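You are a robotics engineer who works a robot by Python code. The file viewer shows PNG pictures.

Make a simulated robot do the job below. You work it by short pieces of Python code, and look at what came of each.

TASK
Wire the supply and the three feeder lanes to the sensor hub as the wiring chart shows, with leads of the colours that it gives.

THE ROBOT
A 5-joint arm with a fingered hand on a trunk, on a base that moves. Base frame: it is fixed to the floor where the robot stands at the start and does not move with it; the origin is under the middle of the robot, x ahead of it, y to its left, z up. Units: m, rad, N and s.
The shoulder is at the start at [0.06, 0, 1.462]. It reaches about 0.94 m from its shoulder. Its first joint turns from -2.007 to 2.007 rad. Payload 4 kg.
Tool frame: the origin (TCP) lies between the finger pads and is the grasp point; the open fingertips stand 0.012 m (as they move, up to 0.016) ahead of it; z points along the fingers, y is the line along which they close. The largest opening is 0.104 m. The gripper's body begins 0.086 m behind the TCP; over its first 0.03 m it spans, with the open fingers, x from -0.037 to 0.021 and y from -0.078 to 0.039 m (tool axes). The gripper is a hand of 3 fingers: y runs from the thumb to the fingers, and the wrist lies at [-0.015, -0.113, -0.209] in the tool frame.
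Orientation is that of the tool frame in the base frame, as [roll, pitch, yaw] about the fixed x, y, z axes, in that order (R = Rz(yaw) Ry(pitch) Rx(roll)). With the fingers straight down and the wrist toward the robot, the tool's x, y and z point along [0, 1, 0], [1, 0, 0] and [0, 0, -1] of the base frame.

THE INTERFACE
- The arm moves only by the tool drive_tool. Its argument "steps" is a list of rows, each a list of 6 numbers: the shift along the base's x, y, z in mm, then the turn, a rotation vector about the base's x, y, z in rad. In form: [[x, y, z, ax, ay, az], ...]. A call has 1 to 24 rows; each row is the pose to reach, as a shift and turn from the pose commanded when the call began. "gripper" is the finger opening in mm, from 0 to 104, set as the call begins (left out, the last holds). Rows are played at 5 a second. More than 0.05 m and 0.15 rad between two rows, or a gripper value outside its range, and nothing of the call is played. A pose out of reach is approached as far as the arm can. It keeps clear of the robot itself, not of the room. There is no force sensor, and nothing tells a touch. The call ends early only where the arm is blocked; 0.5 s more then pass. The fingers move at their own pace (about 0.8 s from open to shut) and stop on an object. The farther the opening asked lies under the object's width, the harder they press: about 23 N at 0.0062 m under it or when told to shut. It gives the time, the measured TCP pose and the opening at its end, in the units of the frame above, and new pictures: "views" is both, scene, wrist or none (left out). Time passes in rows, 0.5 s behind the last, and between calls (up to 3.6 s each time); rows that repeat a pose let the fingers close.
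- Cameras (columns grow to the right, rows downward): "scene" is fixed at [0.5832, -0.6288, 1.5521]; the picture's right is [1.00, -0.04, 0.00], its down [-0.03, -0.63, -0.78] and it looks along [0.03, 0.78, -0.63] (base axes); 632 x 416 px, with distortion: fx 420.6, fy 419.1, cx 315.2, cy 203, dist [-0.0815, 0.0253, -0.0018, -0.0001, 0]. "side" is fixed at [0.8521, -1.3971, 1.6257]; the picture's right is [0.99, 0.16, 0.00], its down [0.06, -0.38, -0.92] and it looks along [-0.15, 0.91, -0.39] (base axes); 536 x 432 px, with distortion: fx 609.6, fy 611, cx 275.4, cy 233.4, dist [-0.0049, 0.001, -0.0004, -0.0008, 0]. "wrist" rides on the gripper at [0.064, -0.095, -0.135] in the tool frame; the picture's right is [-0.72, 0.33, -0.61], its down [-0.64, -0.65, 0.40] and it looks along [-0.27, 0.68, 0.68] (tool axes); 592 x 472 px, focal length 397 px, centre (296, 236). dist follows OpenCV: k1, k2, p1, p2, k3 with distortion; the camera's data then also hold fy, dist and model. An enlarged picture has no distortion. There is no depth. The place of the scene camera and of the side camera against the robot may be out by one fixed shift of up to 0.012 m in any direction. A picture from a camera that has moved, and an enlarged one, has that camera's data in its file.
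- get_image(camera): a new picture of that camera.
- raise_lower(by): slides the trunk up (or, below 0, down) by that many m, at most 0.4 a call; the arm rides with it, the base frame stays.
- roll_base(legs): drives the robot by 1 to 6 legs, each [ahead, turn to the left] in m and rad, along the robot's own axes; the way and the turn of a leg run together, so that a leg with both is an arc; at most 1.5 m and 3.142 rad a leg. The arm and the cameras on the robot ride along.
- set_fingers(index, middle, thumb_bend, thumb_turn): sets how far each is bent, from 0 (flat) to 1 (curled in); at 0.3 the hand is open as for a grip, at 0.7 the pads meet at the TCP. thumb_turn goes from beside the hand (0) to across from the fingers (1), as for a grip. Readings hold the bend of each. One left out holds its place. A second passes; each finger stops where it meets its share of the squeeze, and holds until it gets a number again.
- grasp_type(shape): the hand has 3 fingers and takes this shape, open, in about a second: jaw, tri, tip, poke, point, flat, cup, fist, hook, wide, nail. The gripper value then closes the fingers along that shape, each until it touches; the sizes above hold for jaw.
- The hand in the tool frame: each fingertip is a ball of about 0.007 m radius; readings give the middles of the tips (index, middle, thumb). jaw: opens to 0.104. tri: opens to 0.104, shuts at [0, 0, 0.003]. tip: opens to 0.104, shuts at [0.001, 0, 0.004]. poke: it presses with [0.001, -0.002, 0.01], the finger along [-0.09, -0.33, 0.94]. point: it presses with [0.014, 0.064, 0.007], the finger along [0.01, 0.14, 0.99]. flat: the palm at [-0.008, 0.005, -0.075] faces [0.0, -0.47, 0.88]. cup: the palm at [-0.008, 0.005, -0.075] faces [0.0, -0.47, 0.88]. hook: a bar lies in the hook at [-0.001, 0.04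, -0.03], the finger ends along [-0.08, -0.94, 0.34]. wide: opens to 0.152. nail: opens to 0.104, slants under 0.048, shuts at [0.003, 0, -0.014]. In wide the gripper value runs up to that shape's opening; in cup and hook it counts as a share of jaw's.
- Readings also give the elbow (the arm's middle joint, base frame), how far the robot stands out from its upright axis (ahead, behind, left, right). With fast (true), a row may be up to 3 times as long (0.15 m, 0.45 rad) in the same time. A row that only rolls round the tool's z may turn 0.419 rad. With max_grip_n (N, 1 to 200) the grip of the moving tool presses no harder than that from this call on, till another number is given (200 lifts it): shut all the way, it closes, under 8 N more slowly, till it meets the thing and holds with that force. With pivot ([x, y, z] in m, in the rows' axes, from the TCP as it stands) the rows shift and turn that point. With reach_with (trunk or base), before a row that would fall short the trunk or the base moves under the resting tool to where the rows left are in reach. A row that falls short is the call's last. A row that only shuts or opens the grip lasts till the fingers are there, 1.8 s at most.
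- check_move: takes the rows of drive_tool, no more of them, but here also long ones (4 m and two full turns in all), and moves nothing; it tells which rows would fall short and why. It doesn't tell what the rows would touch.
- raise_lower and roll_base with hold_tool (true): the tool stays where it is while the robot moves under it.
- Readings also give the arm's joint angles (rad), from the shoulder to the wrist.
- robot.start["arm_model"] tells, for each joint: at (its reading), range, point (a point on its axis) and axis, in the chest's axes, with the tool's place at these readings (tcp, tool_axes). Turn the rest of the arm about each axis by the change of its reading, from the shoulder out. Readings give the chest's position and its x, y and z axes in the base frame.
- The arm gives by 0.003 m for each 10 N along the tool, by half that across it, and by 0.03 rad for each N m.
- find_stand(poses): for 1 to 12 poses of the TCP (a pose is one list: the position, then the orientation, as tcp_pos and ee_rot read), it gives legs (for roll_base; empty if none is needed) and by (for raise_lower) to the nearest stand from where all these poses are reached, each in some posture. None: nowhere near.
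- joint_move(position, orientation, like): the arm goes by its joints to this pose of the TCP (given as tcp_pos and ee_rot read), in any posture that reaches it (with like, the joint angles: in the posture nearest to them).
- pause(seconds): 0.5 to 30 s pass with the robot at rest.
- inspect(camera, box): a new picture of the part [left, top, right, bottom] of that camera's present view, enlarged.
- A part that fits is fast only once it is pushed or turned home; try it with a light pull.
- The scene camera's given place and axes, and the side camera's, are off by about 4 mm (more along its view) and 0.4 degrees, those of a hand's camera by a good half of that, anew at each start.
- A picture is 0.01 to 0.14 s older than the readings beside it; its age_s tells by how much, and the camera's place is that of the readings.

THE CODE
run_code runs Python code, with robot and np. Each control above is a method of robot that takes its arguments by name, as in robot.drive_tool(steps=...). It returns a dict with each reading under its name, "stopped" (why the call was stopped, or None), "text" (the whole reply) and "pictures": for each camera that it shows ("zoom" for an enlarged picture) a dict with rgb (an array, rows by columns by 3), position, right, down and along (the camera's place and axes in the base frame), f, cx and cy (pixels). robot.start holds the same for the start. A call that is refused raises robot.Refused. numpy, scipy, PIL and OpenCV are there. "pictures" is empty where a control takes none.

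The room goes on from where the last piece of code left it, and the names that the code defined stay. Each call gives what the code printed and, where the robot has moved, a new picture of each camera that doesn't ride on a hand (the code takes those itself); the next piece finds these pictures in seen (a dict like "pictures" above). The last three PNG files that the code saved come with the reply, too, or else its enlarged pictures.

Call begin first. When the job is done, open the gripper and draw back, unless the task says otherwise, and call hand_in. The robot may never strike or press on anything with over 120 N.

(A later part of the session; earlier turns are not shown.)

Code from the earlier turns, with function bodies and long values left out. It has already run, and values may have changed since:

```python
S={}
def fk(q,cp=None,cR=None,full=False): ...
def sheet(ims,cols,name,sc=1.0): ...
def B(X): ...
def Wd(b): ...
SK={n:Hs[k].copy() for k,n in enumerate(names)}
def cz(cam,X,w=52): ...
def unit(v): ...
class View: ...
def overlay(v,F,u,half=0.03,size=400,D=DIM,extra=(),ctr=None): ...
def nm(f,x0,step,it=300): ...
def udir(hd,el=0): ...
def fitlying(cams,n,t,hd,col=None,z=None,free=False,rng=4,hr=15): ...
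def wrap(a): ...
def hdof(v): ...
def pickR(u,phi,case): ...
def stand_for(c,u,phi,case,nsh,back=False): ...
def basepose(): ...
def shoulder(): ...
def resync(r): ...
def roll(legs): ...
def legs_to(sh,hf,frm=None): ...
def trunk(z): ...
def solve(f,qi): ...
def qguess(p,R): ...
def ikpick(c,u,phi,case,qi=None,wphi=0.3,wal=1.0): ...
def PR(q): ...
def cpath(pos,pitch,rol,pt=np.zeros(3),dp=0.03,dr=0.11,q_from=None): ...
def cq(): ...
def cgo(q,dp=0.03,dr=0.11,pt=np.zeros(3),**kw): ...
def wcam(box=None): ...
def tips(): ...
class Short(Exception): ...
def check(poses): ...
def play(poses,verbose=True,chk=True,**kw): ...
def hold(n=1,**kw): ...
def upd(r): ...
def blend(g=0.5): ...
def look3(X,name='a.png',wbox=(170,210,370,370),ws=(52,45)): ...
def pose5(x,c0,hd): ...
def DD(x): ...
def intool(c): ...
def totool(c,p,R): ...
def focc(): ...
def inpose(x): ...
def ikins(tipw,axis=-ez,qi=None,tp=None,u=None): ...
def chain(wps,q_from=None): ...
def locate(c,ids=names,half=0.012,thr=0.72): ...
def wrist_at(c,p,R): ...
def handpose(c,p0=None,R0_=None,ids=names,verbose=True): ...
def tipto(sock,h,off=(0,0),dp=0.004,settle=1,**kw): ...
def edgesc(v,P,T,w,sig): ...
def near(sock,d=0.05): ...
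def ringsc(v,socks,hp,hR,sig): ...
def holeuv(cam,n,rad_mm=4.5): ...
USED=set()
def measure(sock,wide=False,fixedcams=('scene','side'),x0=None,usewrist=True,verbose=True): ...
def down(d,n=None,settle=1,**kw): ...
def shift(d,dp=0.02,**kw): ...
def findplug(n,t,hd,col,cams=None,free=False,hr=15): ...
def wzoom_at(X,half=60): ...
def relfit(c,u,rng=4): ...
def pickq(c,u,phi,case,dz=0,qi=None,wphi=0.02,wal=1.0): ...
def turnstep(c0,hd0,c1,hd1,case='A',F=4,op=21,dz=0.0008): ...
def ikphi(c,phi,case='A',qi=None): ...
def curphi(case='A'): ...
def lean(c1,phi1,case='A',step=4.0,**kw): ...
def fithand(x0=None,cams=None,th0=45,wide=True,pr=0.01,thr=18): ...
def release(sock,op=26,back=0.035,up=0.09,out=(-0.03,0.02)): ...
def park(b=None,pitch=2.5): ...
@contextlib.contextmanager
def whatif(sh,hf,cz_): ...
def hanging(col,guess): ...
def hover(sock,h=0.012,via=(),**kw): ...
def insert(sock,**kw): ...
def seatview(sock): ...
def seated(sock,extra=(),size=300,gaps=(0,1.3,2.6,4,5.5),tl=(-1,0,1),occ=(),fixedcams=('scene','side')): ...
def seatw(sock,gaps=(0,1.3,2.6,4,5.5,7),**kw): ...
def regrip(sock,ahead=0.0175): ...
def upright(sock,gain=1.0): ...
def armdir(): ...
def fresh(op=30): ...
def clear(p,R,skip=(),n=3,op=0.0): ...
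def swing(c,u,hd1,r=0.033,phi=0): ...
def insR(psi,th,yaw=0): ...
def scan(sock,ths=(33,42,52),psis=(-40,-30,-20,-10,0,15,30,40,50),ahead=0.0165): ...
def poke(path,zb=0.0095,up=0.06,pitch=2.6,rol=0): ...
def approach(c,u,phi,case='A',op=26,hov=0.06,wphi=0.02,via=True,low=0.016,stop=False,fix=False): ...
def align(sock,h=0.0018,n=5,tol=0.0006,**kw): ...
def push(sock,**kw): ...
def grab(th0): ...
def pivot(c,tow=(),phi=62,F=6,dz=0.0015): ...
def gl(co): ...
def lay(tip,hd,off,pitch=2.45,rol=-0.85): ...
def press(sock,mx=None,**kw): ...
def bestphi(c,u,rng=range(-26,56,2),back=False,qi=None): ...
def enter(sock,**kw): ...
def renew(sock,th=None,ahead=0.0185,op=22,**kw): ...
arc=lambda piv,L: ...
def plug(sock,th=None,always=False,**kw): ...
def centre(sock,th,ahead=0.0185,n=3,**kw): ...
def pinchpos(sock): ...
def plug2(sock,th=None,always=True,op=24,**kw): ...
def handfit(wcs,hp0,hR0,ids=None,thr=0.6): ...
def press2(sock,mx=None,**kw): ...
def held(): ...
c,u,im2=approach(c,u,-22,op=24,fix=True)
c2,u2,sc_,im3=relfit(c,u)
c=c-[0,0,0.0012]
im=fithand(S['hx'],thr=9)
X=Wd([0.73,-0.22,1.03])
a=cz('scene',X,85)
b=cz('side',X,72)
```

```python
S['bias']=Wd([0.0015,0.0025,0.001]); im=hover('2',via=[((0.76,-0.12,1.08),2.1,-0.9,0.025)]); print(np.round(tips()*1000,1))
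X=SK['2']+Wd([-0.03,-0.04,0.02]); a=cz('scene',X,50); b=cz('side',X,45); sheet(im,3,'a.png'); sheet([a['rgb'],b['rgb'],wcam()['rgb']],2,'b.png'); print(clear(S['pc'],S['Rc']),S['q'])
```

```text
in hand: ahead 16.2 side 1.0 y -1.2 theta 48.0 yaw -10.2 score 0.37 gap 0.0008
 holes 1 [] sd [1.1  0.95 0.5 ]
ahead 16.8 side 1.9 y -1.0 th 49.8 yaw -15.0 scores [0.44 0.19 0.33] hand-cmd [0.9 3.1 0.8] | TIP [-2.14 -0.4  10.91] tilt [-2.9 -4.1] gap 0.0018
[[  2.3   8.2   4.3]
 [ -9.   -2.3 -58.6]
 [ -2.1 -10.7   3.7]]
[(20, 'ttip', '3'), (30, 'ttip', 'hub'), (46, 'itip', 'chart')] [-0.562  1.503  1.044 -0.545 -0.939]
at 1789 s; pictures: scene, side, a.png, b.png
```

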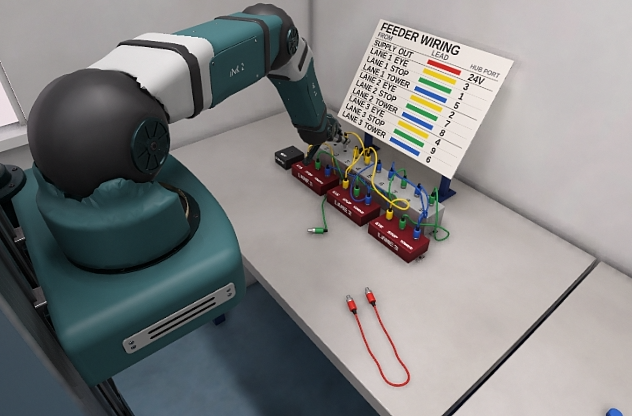

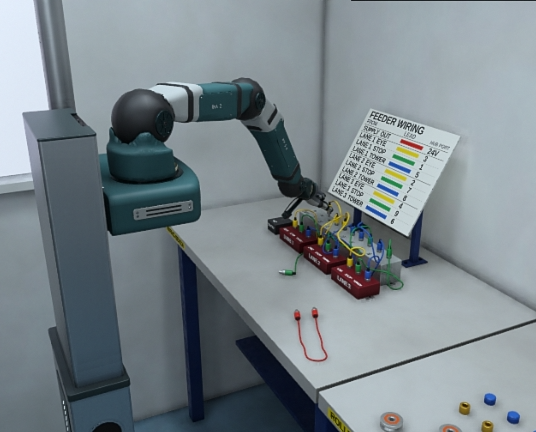

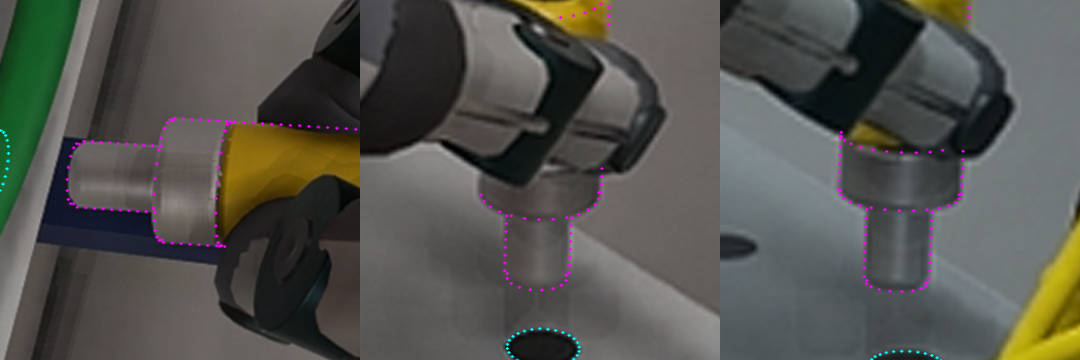

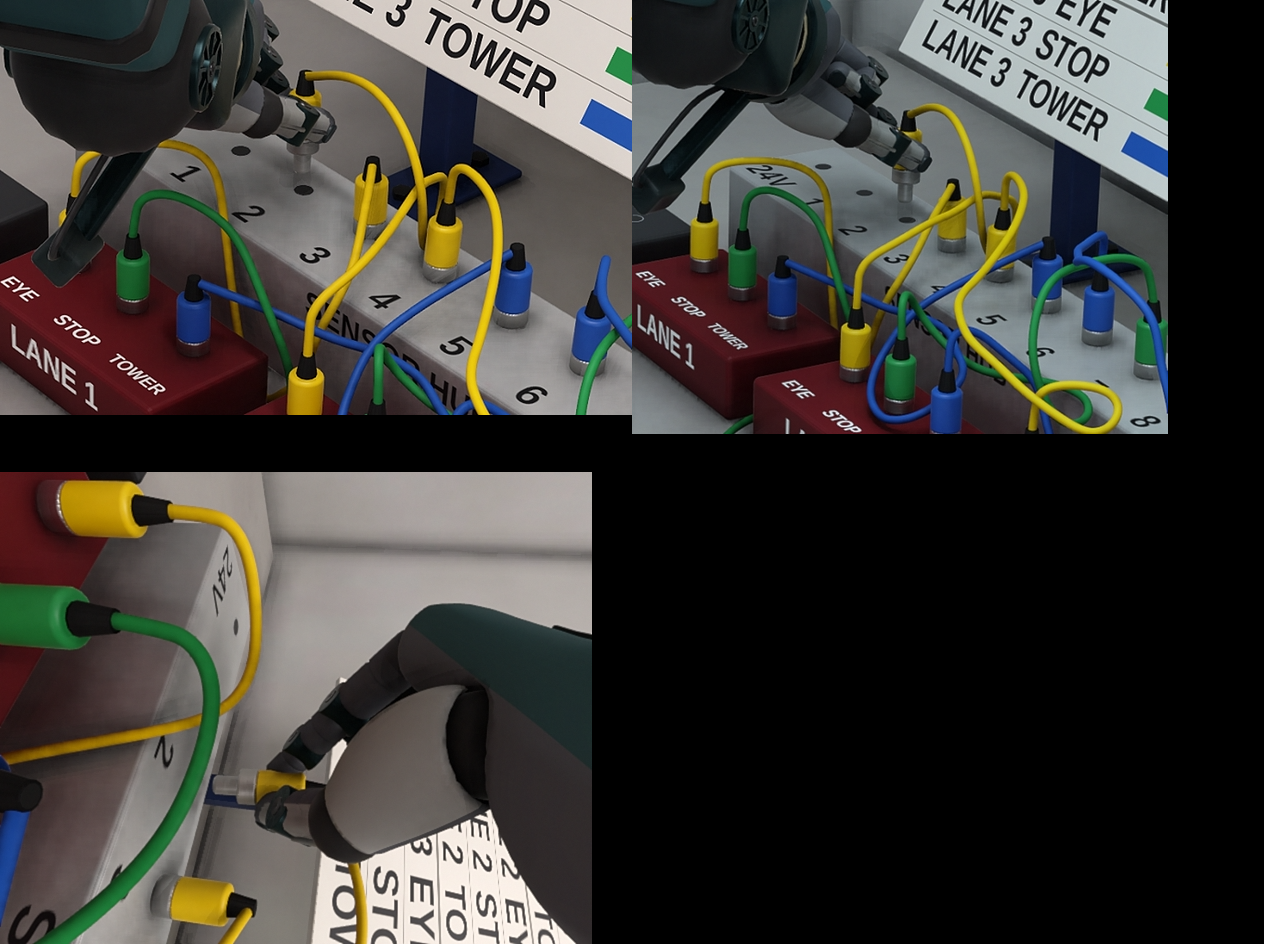

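```python
ok,im=plug2('2',th=45); sheet(im,3,'a.png',0.85)
```

```text
holes 3 [('2', 0.89, 0.08), ('1', 0.91, 0.03), ('2', 0.87, 0.1)] sd [0.59 0.24 0.17]
ahead 16.8 side 0.6 y -0.9 th 50.8 yaw -10.0 scores [0.25 0.2  0.27] hand-cmd [0.2 2.2 1.5] | TIP [-0.4   1.56  1.93] tilt [0.5 5. ] gap 0.0018
 holes 4 [('2', 0.92, 0.09), ('1', 0.93, 0.07), ('2', 0.91, 0.09)] sd [0.42 0.18 0.15]
ahead 16.3 side 2.0 y -1.0 th 50.4 yaw -11.9 scores [0.28 0.2  0.29] hand-cmd [1.8 2.8 0.7] | TIP [ 0.67 -0.74  1.93] tilt [ 0.  -1.7] gap 0.0018
 holes 3 [('2', 0.9, 0.11), ('1', 0.93, 0.09), ('2', 0.89, 0.03)] sd [0.58 0.24 0.19]
ahead 15.7 side 2.3 y -1.3 th 50.8 yaw -12.1 scores [0.3  0.21 0.27] hand-cmd [2.6 2.  0.4] | TIP [ 0.5  -0.94  2.  ] tilt [-0.5 -0.3] gap 0.0018
 holes 3 [('2', 0.85, 0.06), ('1', 0.95, 0.06), ('2', 0.84, 0.01)] sd [0.58 0.24 0.18]
ahead 16.3 side 2.3 y -1.2 th 50.0 yaw -11.7 scores [0.26 0.21 0.27] hand-cmd [1.5 2.1 0.5] | TIP [-0.29  0.14  1.12] tilt [0.8 0.3] gap 0.0018
2 collar gap mm 9.28 tilt -1.7 -2.8 off -0.2 0.0 score 0.20
 holes 2 hand-cmd [3.  3.6 1.4] tips [[2.3, 8.2, 4.3], [-2.3, -11.2, 3.3]]
2 collar gap mm 5.92 tilt 2.9 -1.2 off -0.1 -0.4 score 0.21
 holes 2 hand-cmd [-0.   2.6  2.5] tips [[1.3, 7.3, 4.1], [-1.8, -9.4, 2.7]]
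2 collar gap mm 6.08 tilt 1.1 -0.1 off -0.2 0.1 score 0.27
 holes 2 hand-cmd [1.6 2.9 0.2] tips [[-0.4, 18.9, 4.7], [-0.3, -20.4, 2.9]]
  centre err [-1.4 -0.2  3.9]
2 collar gap mm 6.05 tilt 1.5 0.3 off -0.0 0.0 score 0.26
 holes 2 hand-cmd [ 0.9  2.  -0. ] tips [[-0.4, 18.9, 4.7], [-0.3, -20.4, 2.9]]
  centre err [0.8 0.8 0.2]
2 collar gap mm 5.98 tilt 0.4 -0.3 off -0.1 0.0 score 0.26
 holes 2 hand-cmd [1.1 2.5 0.6] tips [[-0.4, 18.9, 4.7], [-0.3, -20.4, 2.9]]
2 collar gap mm 6.01 tilt 2.2 -1.6 off -0.1 0.1 score 0.25
 holes 2 hand-cmd [1.3 2.7 0.6] tips [[0.4, 11.4, 2.5], [0.5, -11.7, 2.1]]
in hand: ahead 19.8 side 0.6 y -1.3 theta 40.7 yaw 0.5 score 0.37 gap 0.0106
  pinch-socket by holes [-0.7  1.1 25.8] by plug [ 0.   1.3 25.6] sep 23.1
2 collar gap mm 6.01 tilt 1.5 -1.0 off -0.2 0.1 score 0.25
 holes 2 hand-cmd [1.2 3.3 1.4] tips [[0.4, 10.8, 3.9], [0.7, -11.4, 1.7]]
in hand: ahead 19.0 side 1.1 y -1.1 theta 40.8 yaw 1.2 score 0.37 gap 0.0106
  pinch-socket by holes [-0.3  0.5 25.5] by plug [ 0.6  0.9 25. ] sep 22.2
2 collar gap mm 5.33 tilt 0.4 -1.5 off 0.1 0.1 score 0.25
 holes 2 hand-cmd [2.1 4.1 4.7] tips [[0.4, 10.8, 3.9], [0.7, -11.4, 1.7]]
in hand: ahead 18.4 side 0.9 y -1.0 theta 43.0 yaw -0.1 score 0.37 gap 0.0106
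  pinch-socket by holes [ 0.2  0.6 24.3] by plug [ 1.2  1.  23.7] sep 22.2
  hole fit rejected [-0.  -4.1  4.2 -1.5 -0.9  3.9]
2 collar gap mm 1.74 tilt 1.3 -0.9 off -0.1 0.4 score 0.20
 holes 0 hand-cmd [2.1 4.7 5.1] tips [[0.4, 10.8, 3.9], [0.7, -11.4, 1.7]]
in hand: ahead 18.2 side 0.7 y -0.9 theta 41.5 yaw 0.8 score 0.36 gap 0.0106
  pinch-socket by holes [-0.6  0.5 20.1] by plug [ 0.5  0.9 20. ] sep 22.2
2 collar gap mm 1.14 tilt 4.1 0.8 off 0.1 -0.7 score 0.20
 holes 3 hand-cmd [1.5 3.6 7.4] tips [[0.4, 10.8, 3.9], [0.7, -11.4, 1.7]]
in hand: ahead 18.2 side 0.7 y -0.8 theta 41.2 yaw 1.3 score 0.32 gap 0.0106
  pinch-socket by holes [-1.3 -1.3 19.7] by plug [-0.3 -0.8 19.2] sep 22.2
2 collar gap mm 1.03 tilt 2.0 0.4 off -0.0 -0.8 score 0.20
 holes 4 hand-cmd [1.2 2.9 9.1] tips [[0.4, 10.8, 3.9], [0.7, -11.4, 1.7]]
in hand: ahead 17.8 side 0.4 y -0.7 theta 40.5 yaw 2.0 score 0.30 gap 0.0106
  pinch-socket by holes [-1.3 -1.3 19.3] by plug [-0.1 -0.8 18.8] sep 22.2
2 collar gap mm -0.19 tilt -1.1 -2.0 off -0.1 0.0 score 0.20
 holes 2 hand-cmd [3.4 4.9 9.1] tips [[2.1, 10.5, 2.7], [-0.6, -11.3, 2.5]]
lag 8.1 total 16.9
inserted True
at 1812 s; pictures: scene, side, a.png
```

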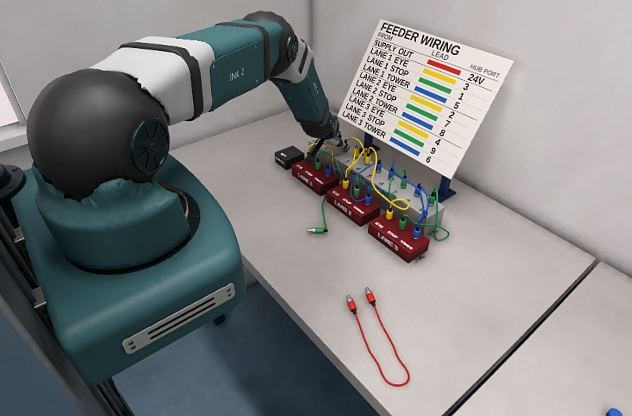

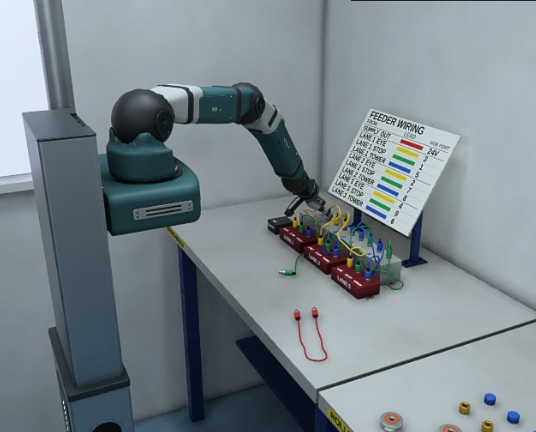

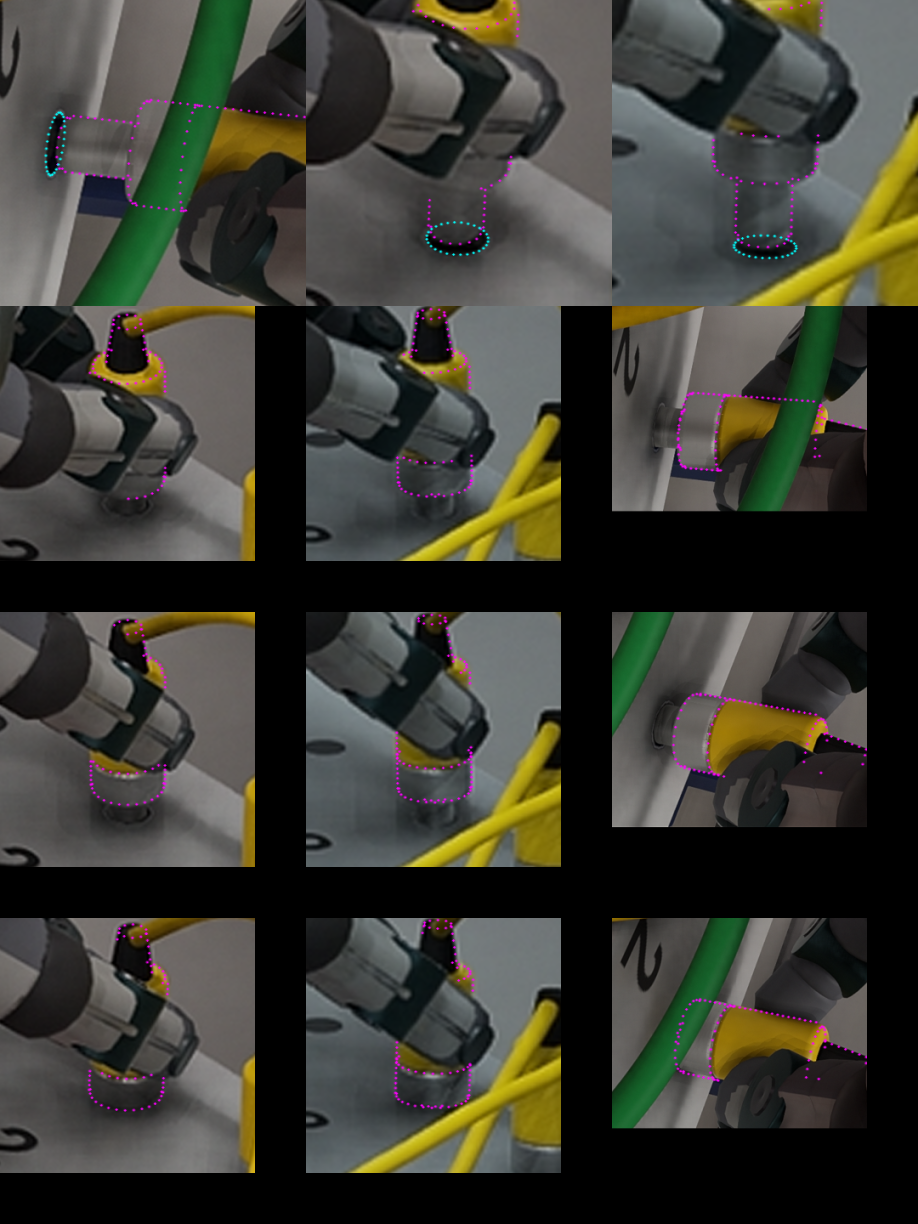

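```python
hold(2,gripper=22); USED.add('2'); im=seatw('2'); zt=S['Rc'][:,2]; shift(-0.035*zt+[0,0,0.006],dp=0.008,verbose=False); shift(Wd([-0.05,0.02,0.10]),verbose=False); im+=seated('2'); S['bias']=np.array([0,0,0.0012])
c,u,im2=findplug(0.583,-0.27,148,'g',hr=15); ph=bestphi(c,u,range(-26,0,2)); sheet(im+im2,4,'a.png')
X=Wd([0.70,-0.16,0.9]); a=cz('scene',X,55); b=cz('side',X,50); sheet([a['rgb'],b['rgb']],2,'b.png')
```

```text
2 collar gap mm 0.01 tilt -0.9 -1.3 off 0.0 0.1 score 0.22
 holes 2 hand-cmd [2.  2.  0.4] tips [[-0.2, 17.8, 4.7], [-1.5, -18.1, 3.5]]
2 collar gap mm -0.66 tilt -2.9 -3.7 off -0.1 -0.0 score 0.43
plug centre [ 0.5846 -0.2668  0.868 ] hd 140.9 el 0.0 score 0.50
best phi (np.float64(0.6318873362884349), -18, array([-0.4848,  1.3202,  1.8546, -0.7414, -0.4953]), [(61, 'mpip', 'lane')])
at 1817 s; pictures: scene, side, a.png, b.png
```

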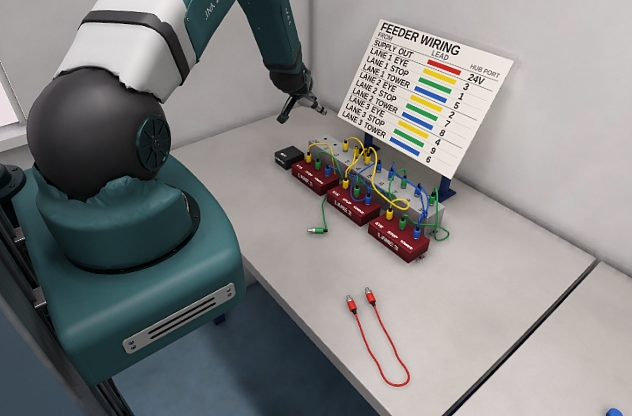

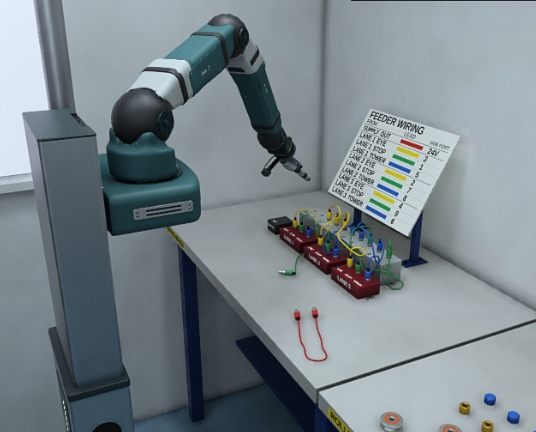

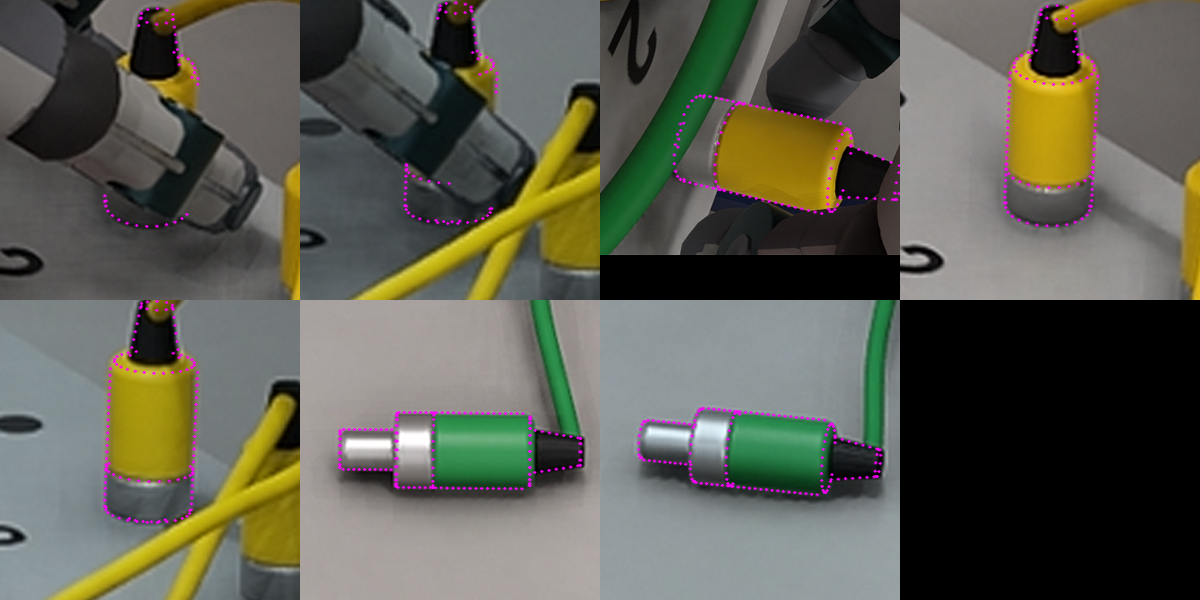

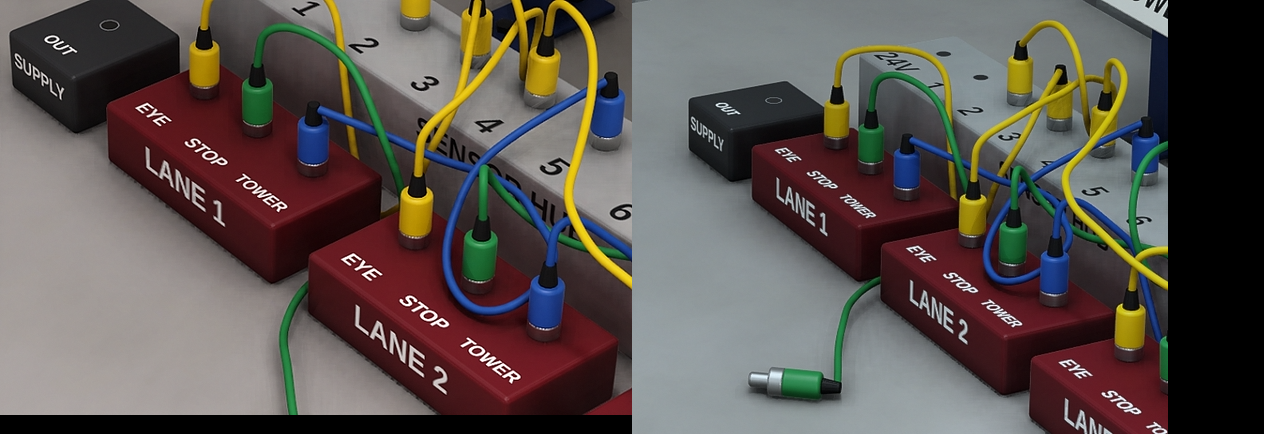

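```python
play(chain([((0.62,-0.2,1.08),2.35,-0.6)]),verbose=False); fresh(26)
c,u,im2=approach(c,u,-18,op=24,fix=True); c2,u2,sc_,im3=relfit(c,u)
a=cz('scene',c,45); b=cz('side',c,40); sheet([a['rgb'],b['rgb'],im2,im3],2,'a.png')
```

```text
{'mis': -0.6}
 wrist sees offset [-0.  -2.4  0.2] score 0.45
{'mis': -1.1} gap 0.0234 z err 2.9
 wrist sees offset [-2.3 -0.2 -0.2] score 0.52
at 1827 s; pictures: scene, side, a.png
```

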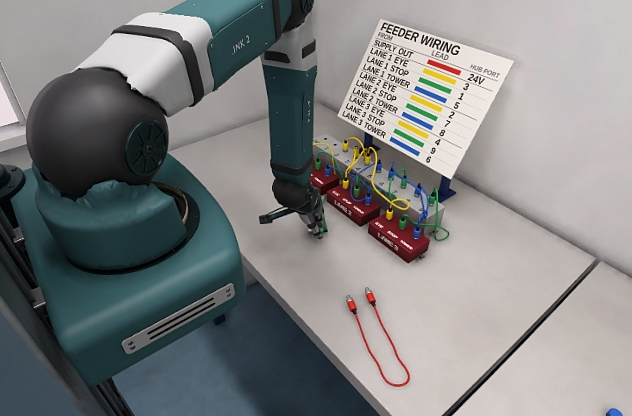

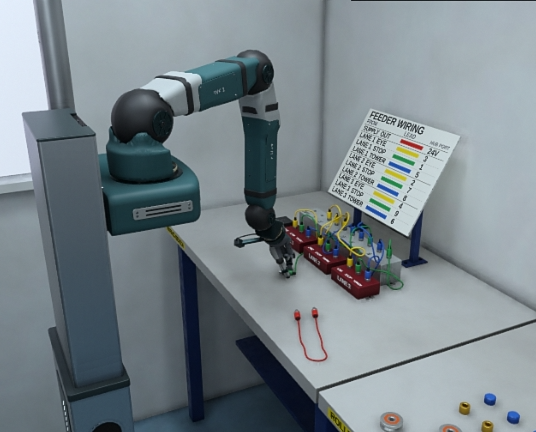

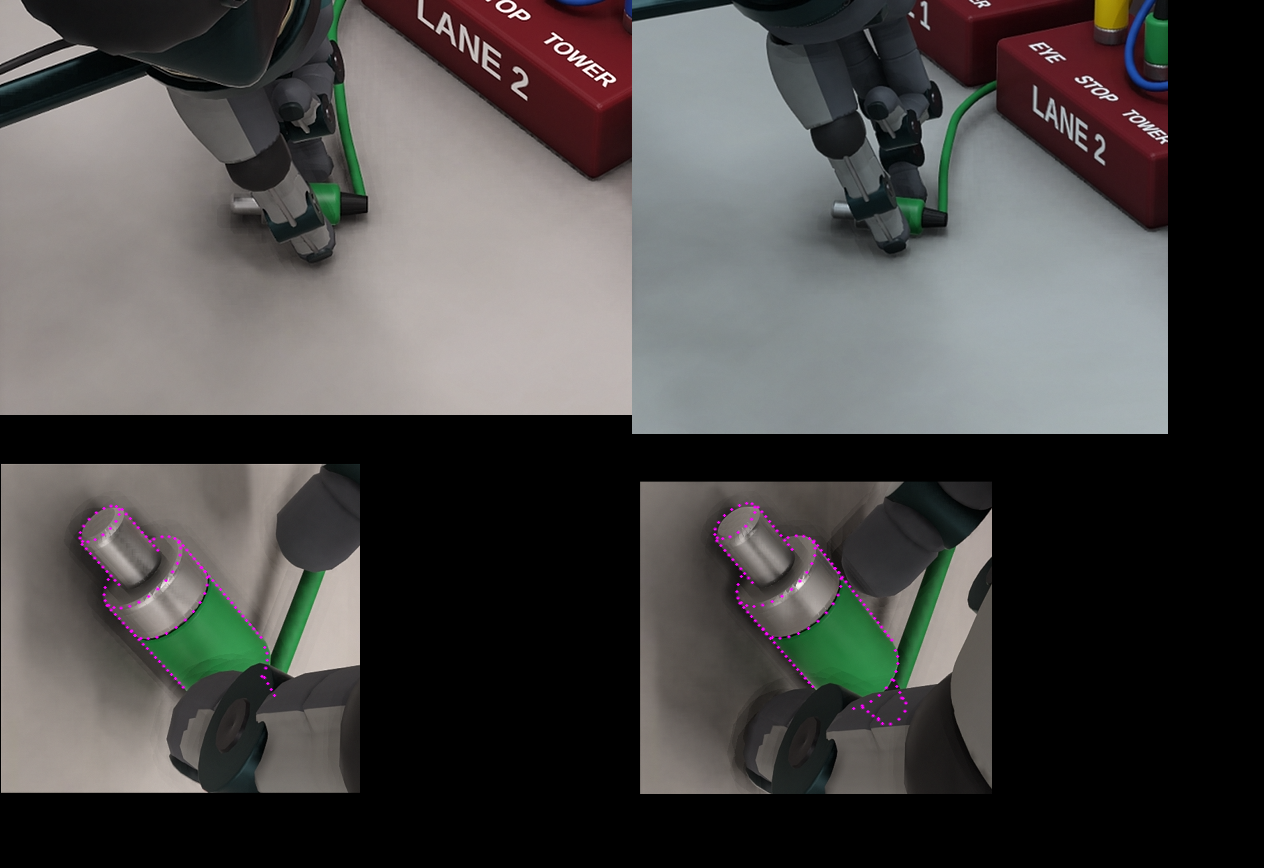

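```python
im=pivot(c,tow=[((-0.015,0.06),-8),((0.003,0.06),22),((0.010,0.025),60)],phi=60); print(np.round(tips()*1000,1))
X=S['pc']; a=cz('scene',X+Wd([0.05,-0.04,0]),55); b=cz('side',X+Wd([0.05,-0.04,0]),50); sheet([a['rgb'],b['rgb']]+im,2,'a.png'); print(PR(cq()))
```

```text
in hand: ahead 20.0 side -1.0 y -1.1 theta 107.0 yaw -0.8 score 0.46 gap 0.0079
in hand: ahead 18.9 side 2.1 y -0.9 theta 41.9 yaw 2.7 score 0.43 gap 0.0069
[[  1.2   8.3   3.8]
 [ -9.2  -1.7 -58.8]
 [  1.9  -7.2   1.6]]
(np.float64(1.9816166643293815), np.float64(1.2362258435778353))
at 1835 s; pictures: scene, side, a.png
```

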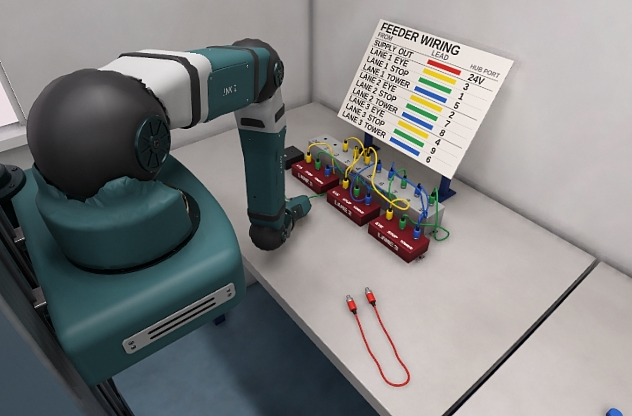

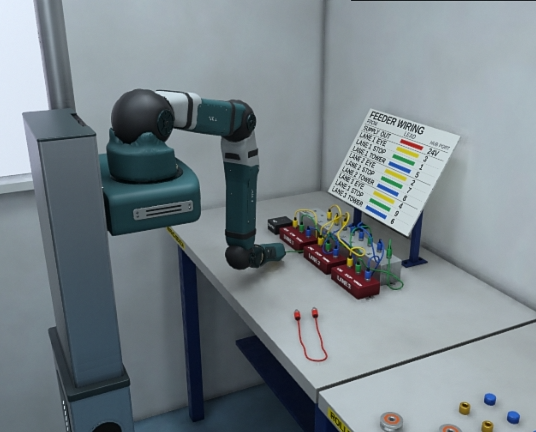

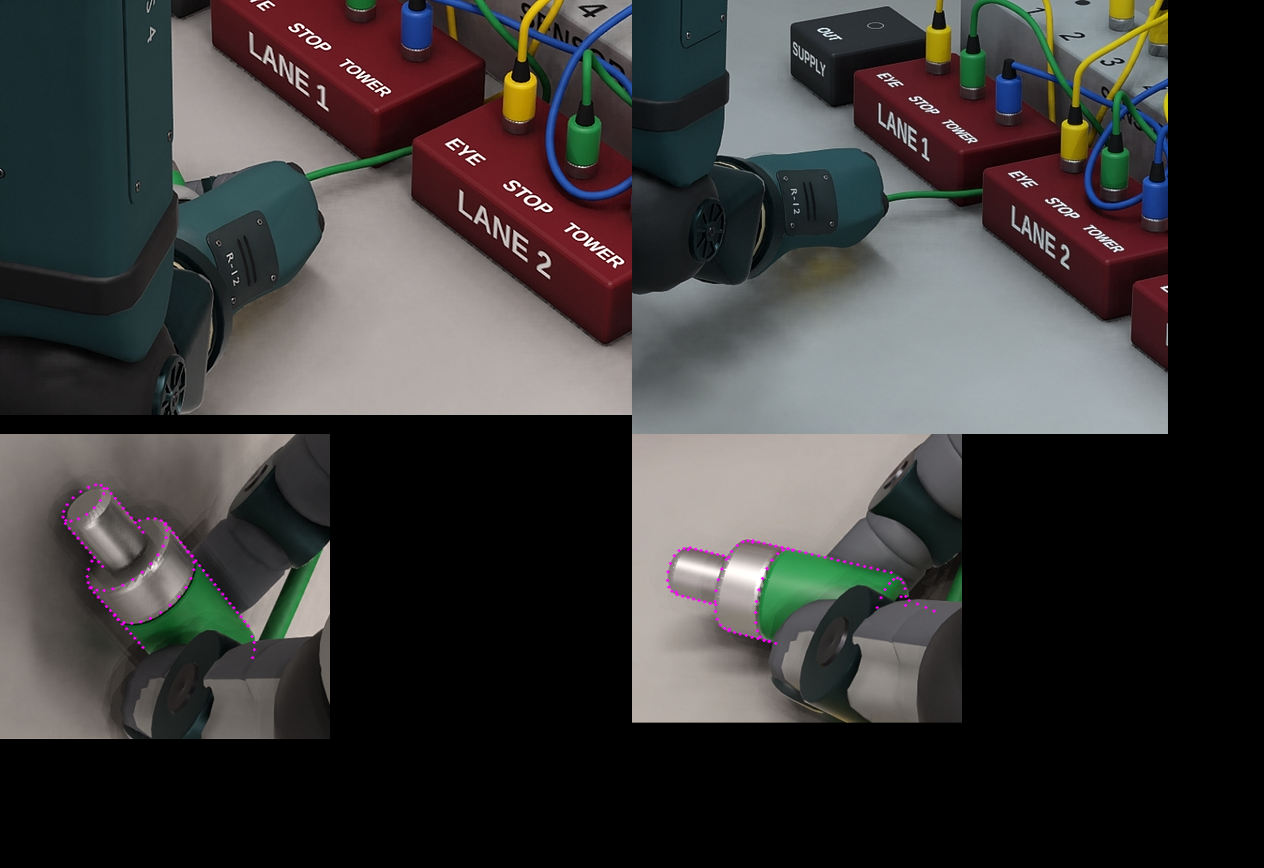

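```python
a=robot.get_image(camera='scene')['pictures']['scene']['rgb']
b=robot.get_image(camera='side')['pictures']['side']['rgb']
from PIL import Image
Image.fromarray(a).resize((1264,832),Image.LANCZOS).save('a.png')
Image.fromarray(b).resize((1072,864),Image.LANCZOS).save('b.png')
```

```text
at 1835 s; pictures: a.png, b.png
```

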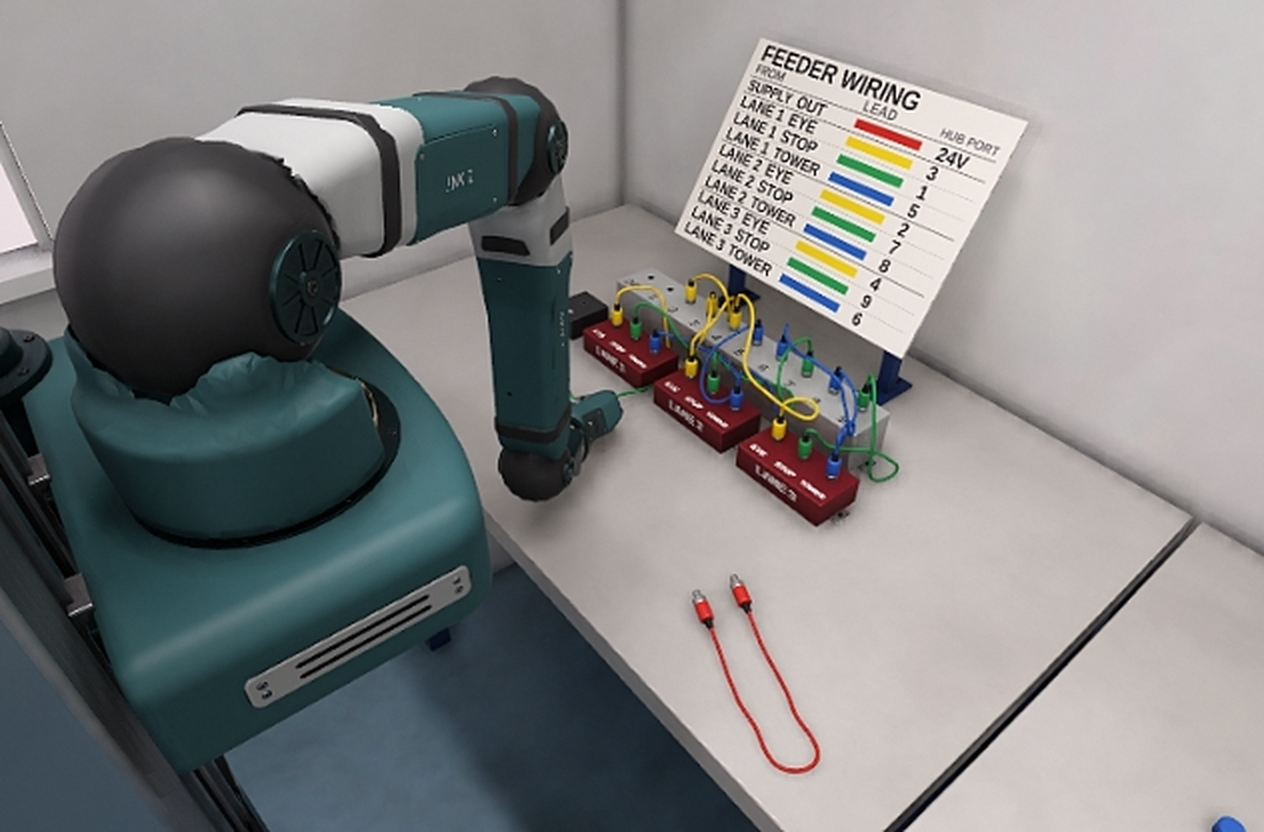

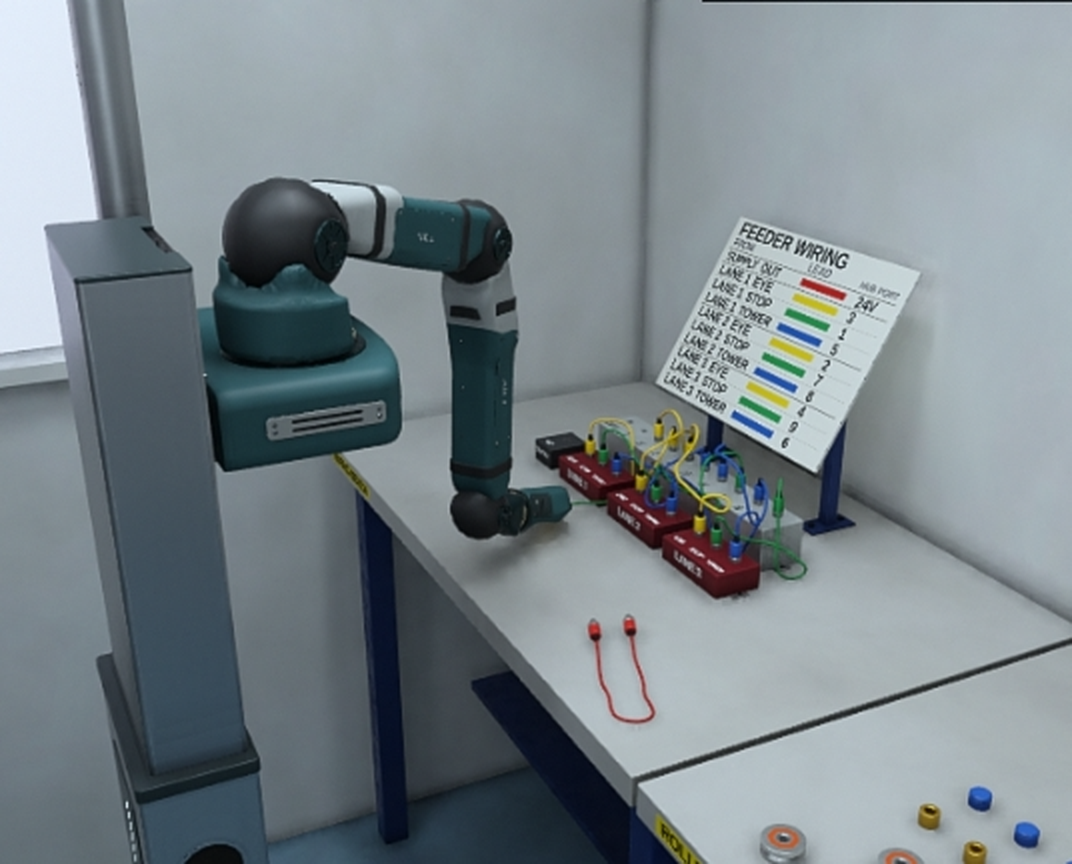

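```python
print(S['hx'],S['u'],S['tip'],B(S['pc']),PR(cq()),S['cp'])
for czz in (1.38,1.34,1.30):
    with whatif((0.154,-0.491),0,czz):
        for s_ in ('1',):
            try:
                q_=ikins(SK[s_]+[0,0,-0.02]); print(czz,s_,np.round(q_,2),PR(q_),np.round(B(fk(q_)[0]),3))
            except AssertionError as e: print(czz,s_,e)
shift([0,0,0.03],dp=0.01)
play(chain([((0.62,-0.15,1.0),2.1,0.6,0.02)]))
print(held(),tips())
ims=[cz('scene',Wd([0.68,-0.12,0.95]),150)['rgb'],cz('side',Wd([0.68,-0.12,0.95]),150)['rgb'],wcam()['rgb']]
sheet(ims,3,'a.png')
```

```text
[18.856   2.107  -0.901  13.9543  0.8872] [0.6666 0.0464 0.7439] [0.0233 0.0011 0.0238] [ 0.5818 -0.1276  0.8697] (np.float64(1.9816166643293815), np.float64(1.2362258435778353)) [ 0.3628 -0.3448  1.383 ]
1.38 1 [-0.61  1.68  0.57 -0.01 -1.02] (np.float64(2.242247301022794), np.float64(-1.018951476069915)) [ 0.818 -0.051  0.939]
1.34 1 [-0.61  1.53  0.76 -0.05 -1.02] (np.float64(2.242247301860556), np.float64(-1.0189514753167184)) [ 0.818 -0.051  0.939]
1.3 1 [-0.61  1.41  0.88 -0.05 -1.02] (np.float64(2.2422473026983023), np.float64(-1.0189514745635249)) [ 0.818 -0.051  0.939]
t 1836.9 pB [ 0.5811 -0.1262  0.8993] err mm [-0.8  1.4 -0.4] rot [0.    0.001 0.002] q [-0.634  1.564  1.669 -1.251  1.237] gap 0.0065 cz 1.383
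t 1838.6 pB [ 0.6208 -0.15    1.    ] err mm [ 0.8 -0.   0. ] rot [ 0.003 -0.003  0.002] q [-0.572  1.148  1.929 -0.981  0.599] gap 0.006 cz 1.383
True [[ 0.0006  0.0102  0.0036]
 [-0.0092 -0.0017 -0.0588]
 [ 0.0008 -0.007   0.0031]]
at 1839 s; pictures: scene, side, a.png
```

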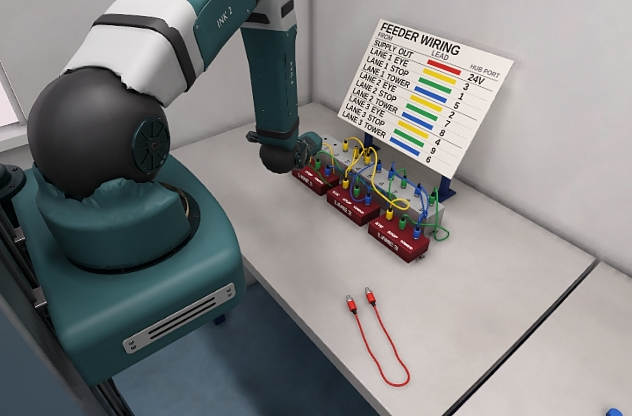

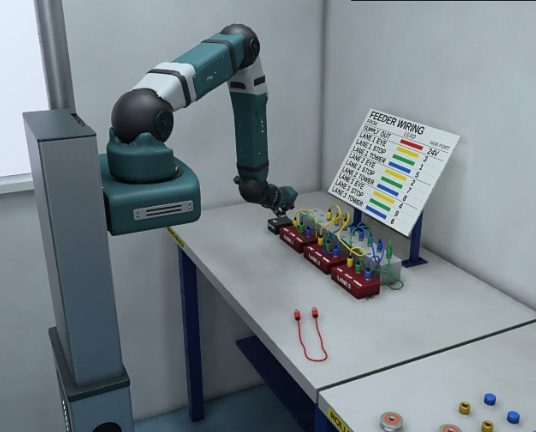

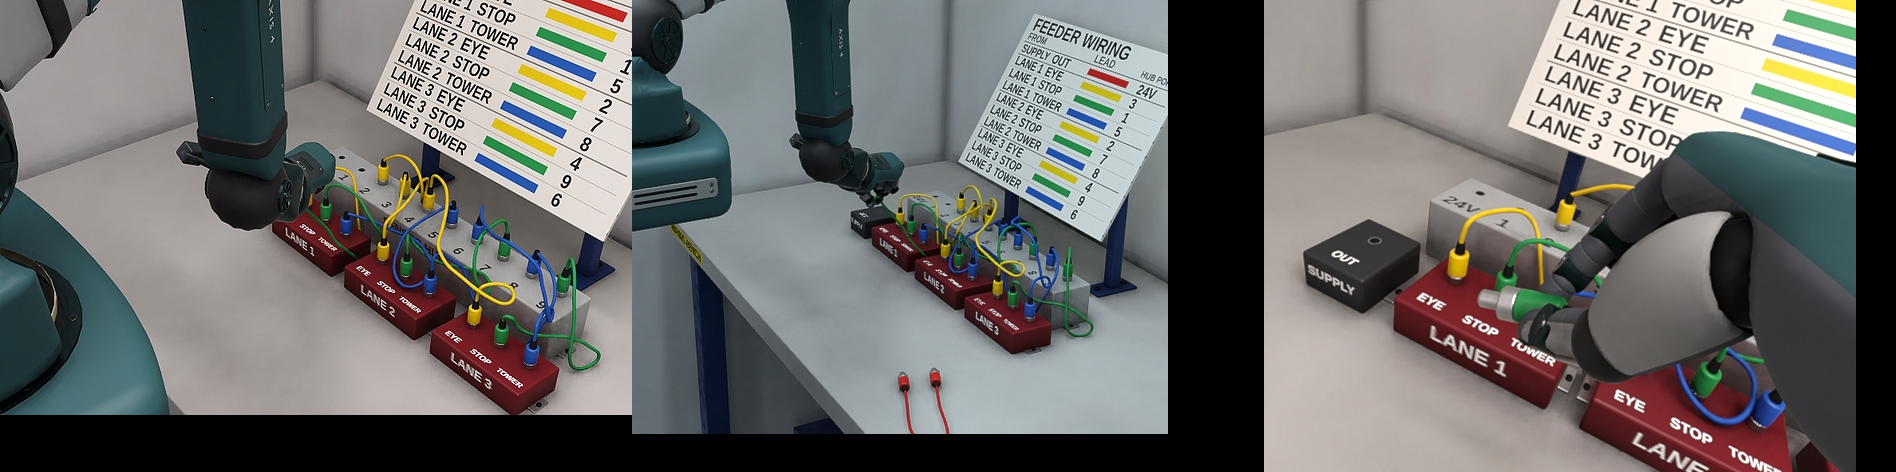

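```python
play(chain([((0.66,-0.16,1.09),2.1,0.1,0.02)]))
print(held())
ims=[cz('scene',Wd([0.72,-0.12,0.99]),110)['rgb'],cz('side',Wd([0.72,-0.12,0.99]),100)['rgb']]
play(chain([((0.68,-0.15,1.14),2.1,-0.5,0.02)]))
ims+=[cz('scene',Wd([0.72,-0.12,0.99]),110)['rgb'],cz('side',Wd([0.72,-0.12,0.99]),100)['rgb']]
print(held())
sheet(ims,2,'a.png')
```

```text
t 1840.1 pB [ 0.6604 -0.1584  1.0899] err mm [ 0.4  1.6 -0.1] rot [ 0.001  0.002 -0.001] q [-0.546  0.887  1.976 -0.763  0.103] gap 0.006 cz 1.383
True
t 1841.8 pB [ 0.6789 -0.1493  1.1392] err mm [-1.1  0.7 -0.8] rot [0.    0.    0.001] q [-0.579  0.773  1.946 -0.62  -0.497] gap 0.0064 cz 1.383
True
at 1842 s; pictures: scene, side, a.png
```

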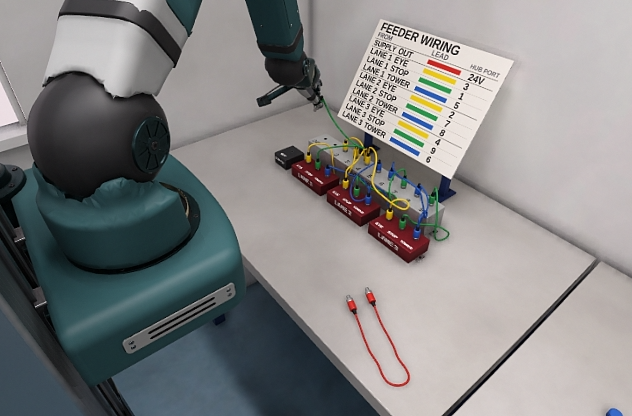

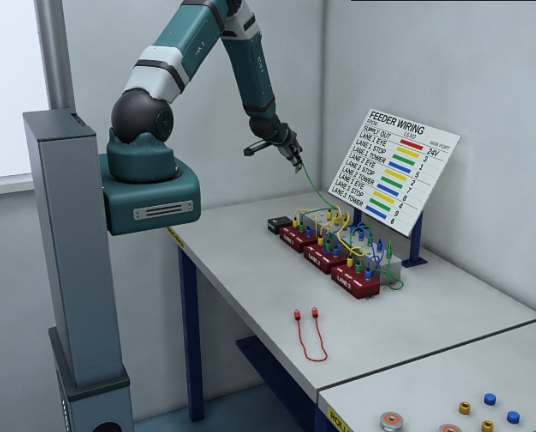

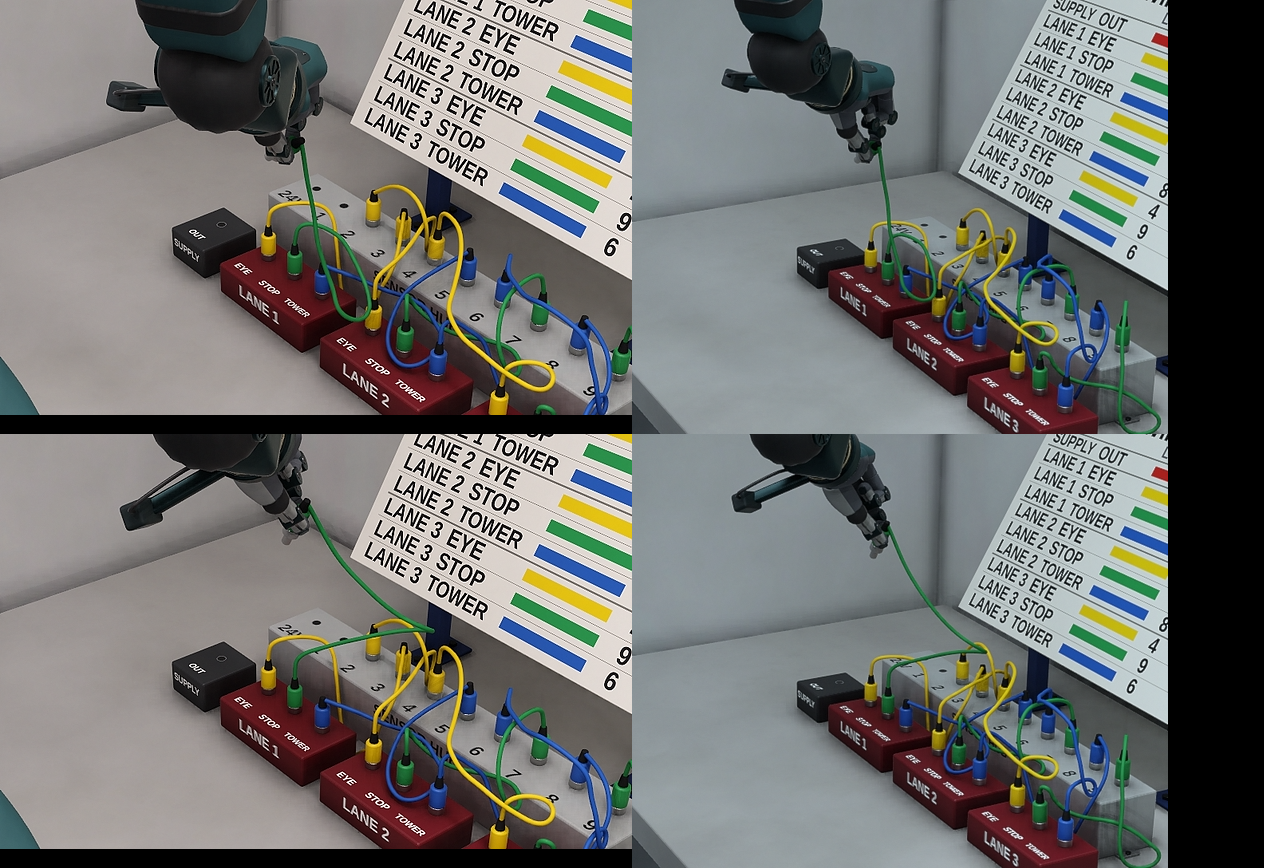

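```python
trunk(1.35)
play(chain([((0.72,-0.13,1.08),2.2,-0.95,0.02)]))
ims=[cz('scene',Wd([0.76,-0.10,0.99]),100)['rgb'],cz('side',Wd([0.76,-0.10,0.99]),90)['rgb']]
play(chain([((0.78,-0.08,1.03),2.24,-1.02,0.02)]))
ims+=[cz('scene',Wd([0.76,-0.10,0.97]),100)['rgb'],cz('side',Wd([0.76,-0.10,0.97]),90)['rgb']]
print(held(),tips())
sheet(ims,2,'a.png')
```

```text
t 1846.2 pB [ 0.721  -0.1294  1.0804] err mm [1.  0.6 0.4] rot [-0.001 -0.004  0.001] q [-0.593  0.899  1.707 -0.407 -0.955] gap 0.0058 cz 1.3493
t 1847.6 pB [ 0.7807 -0.0795  1.0307] err mm [0.7 0.5 0.7] rot [ 0.002 -0.    -0.002] q [-0.607  1.169  1.269 -0.201 -1.018] gap 0.0053 cz 1.3493
True [[ 0.0013  0.0105  0.0039]
 [-0.0092 -0.0017 -0.0588]
 [ 0.0003 -0.0071  0.0015]]
at 1848 s; pictures: scene, side, a.png
```

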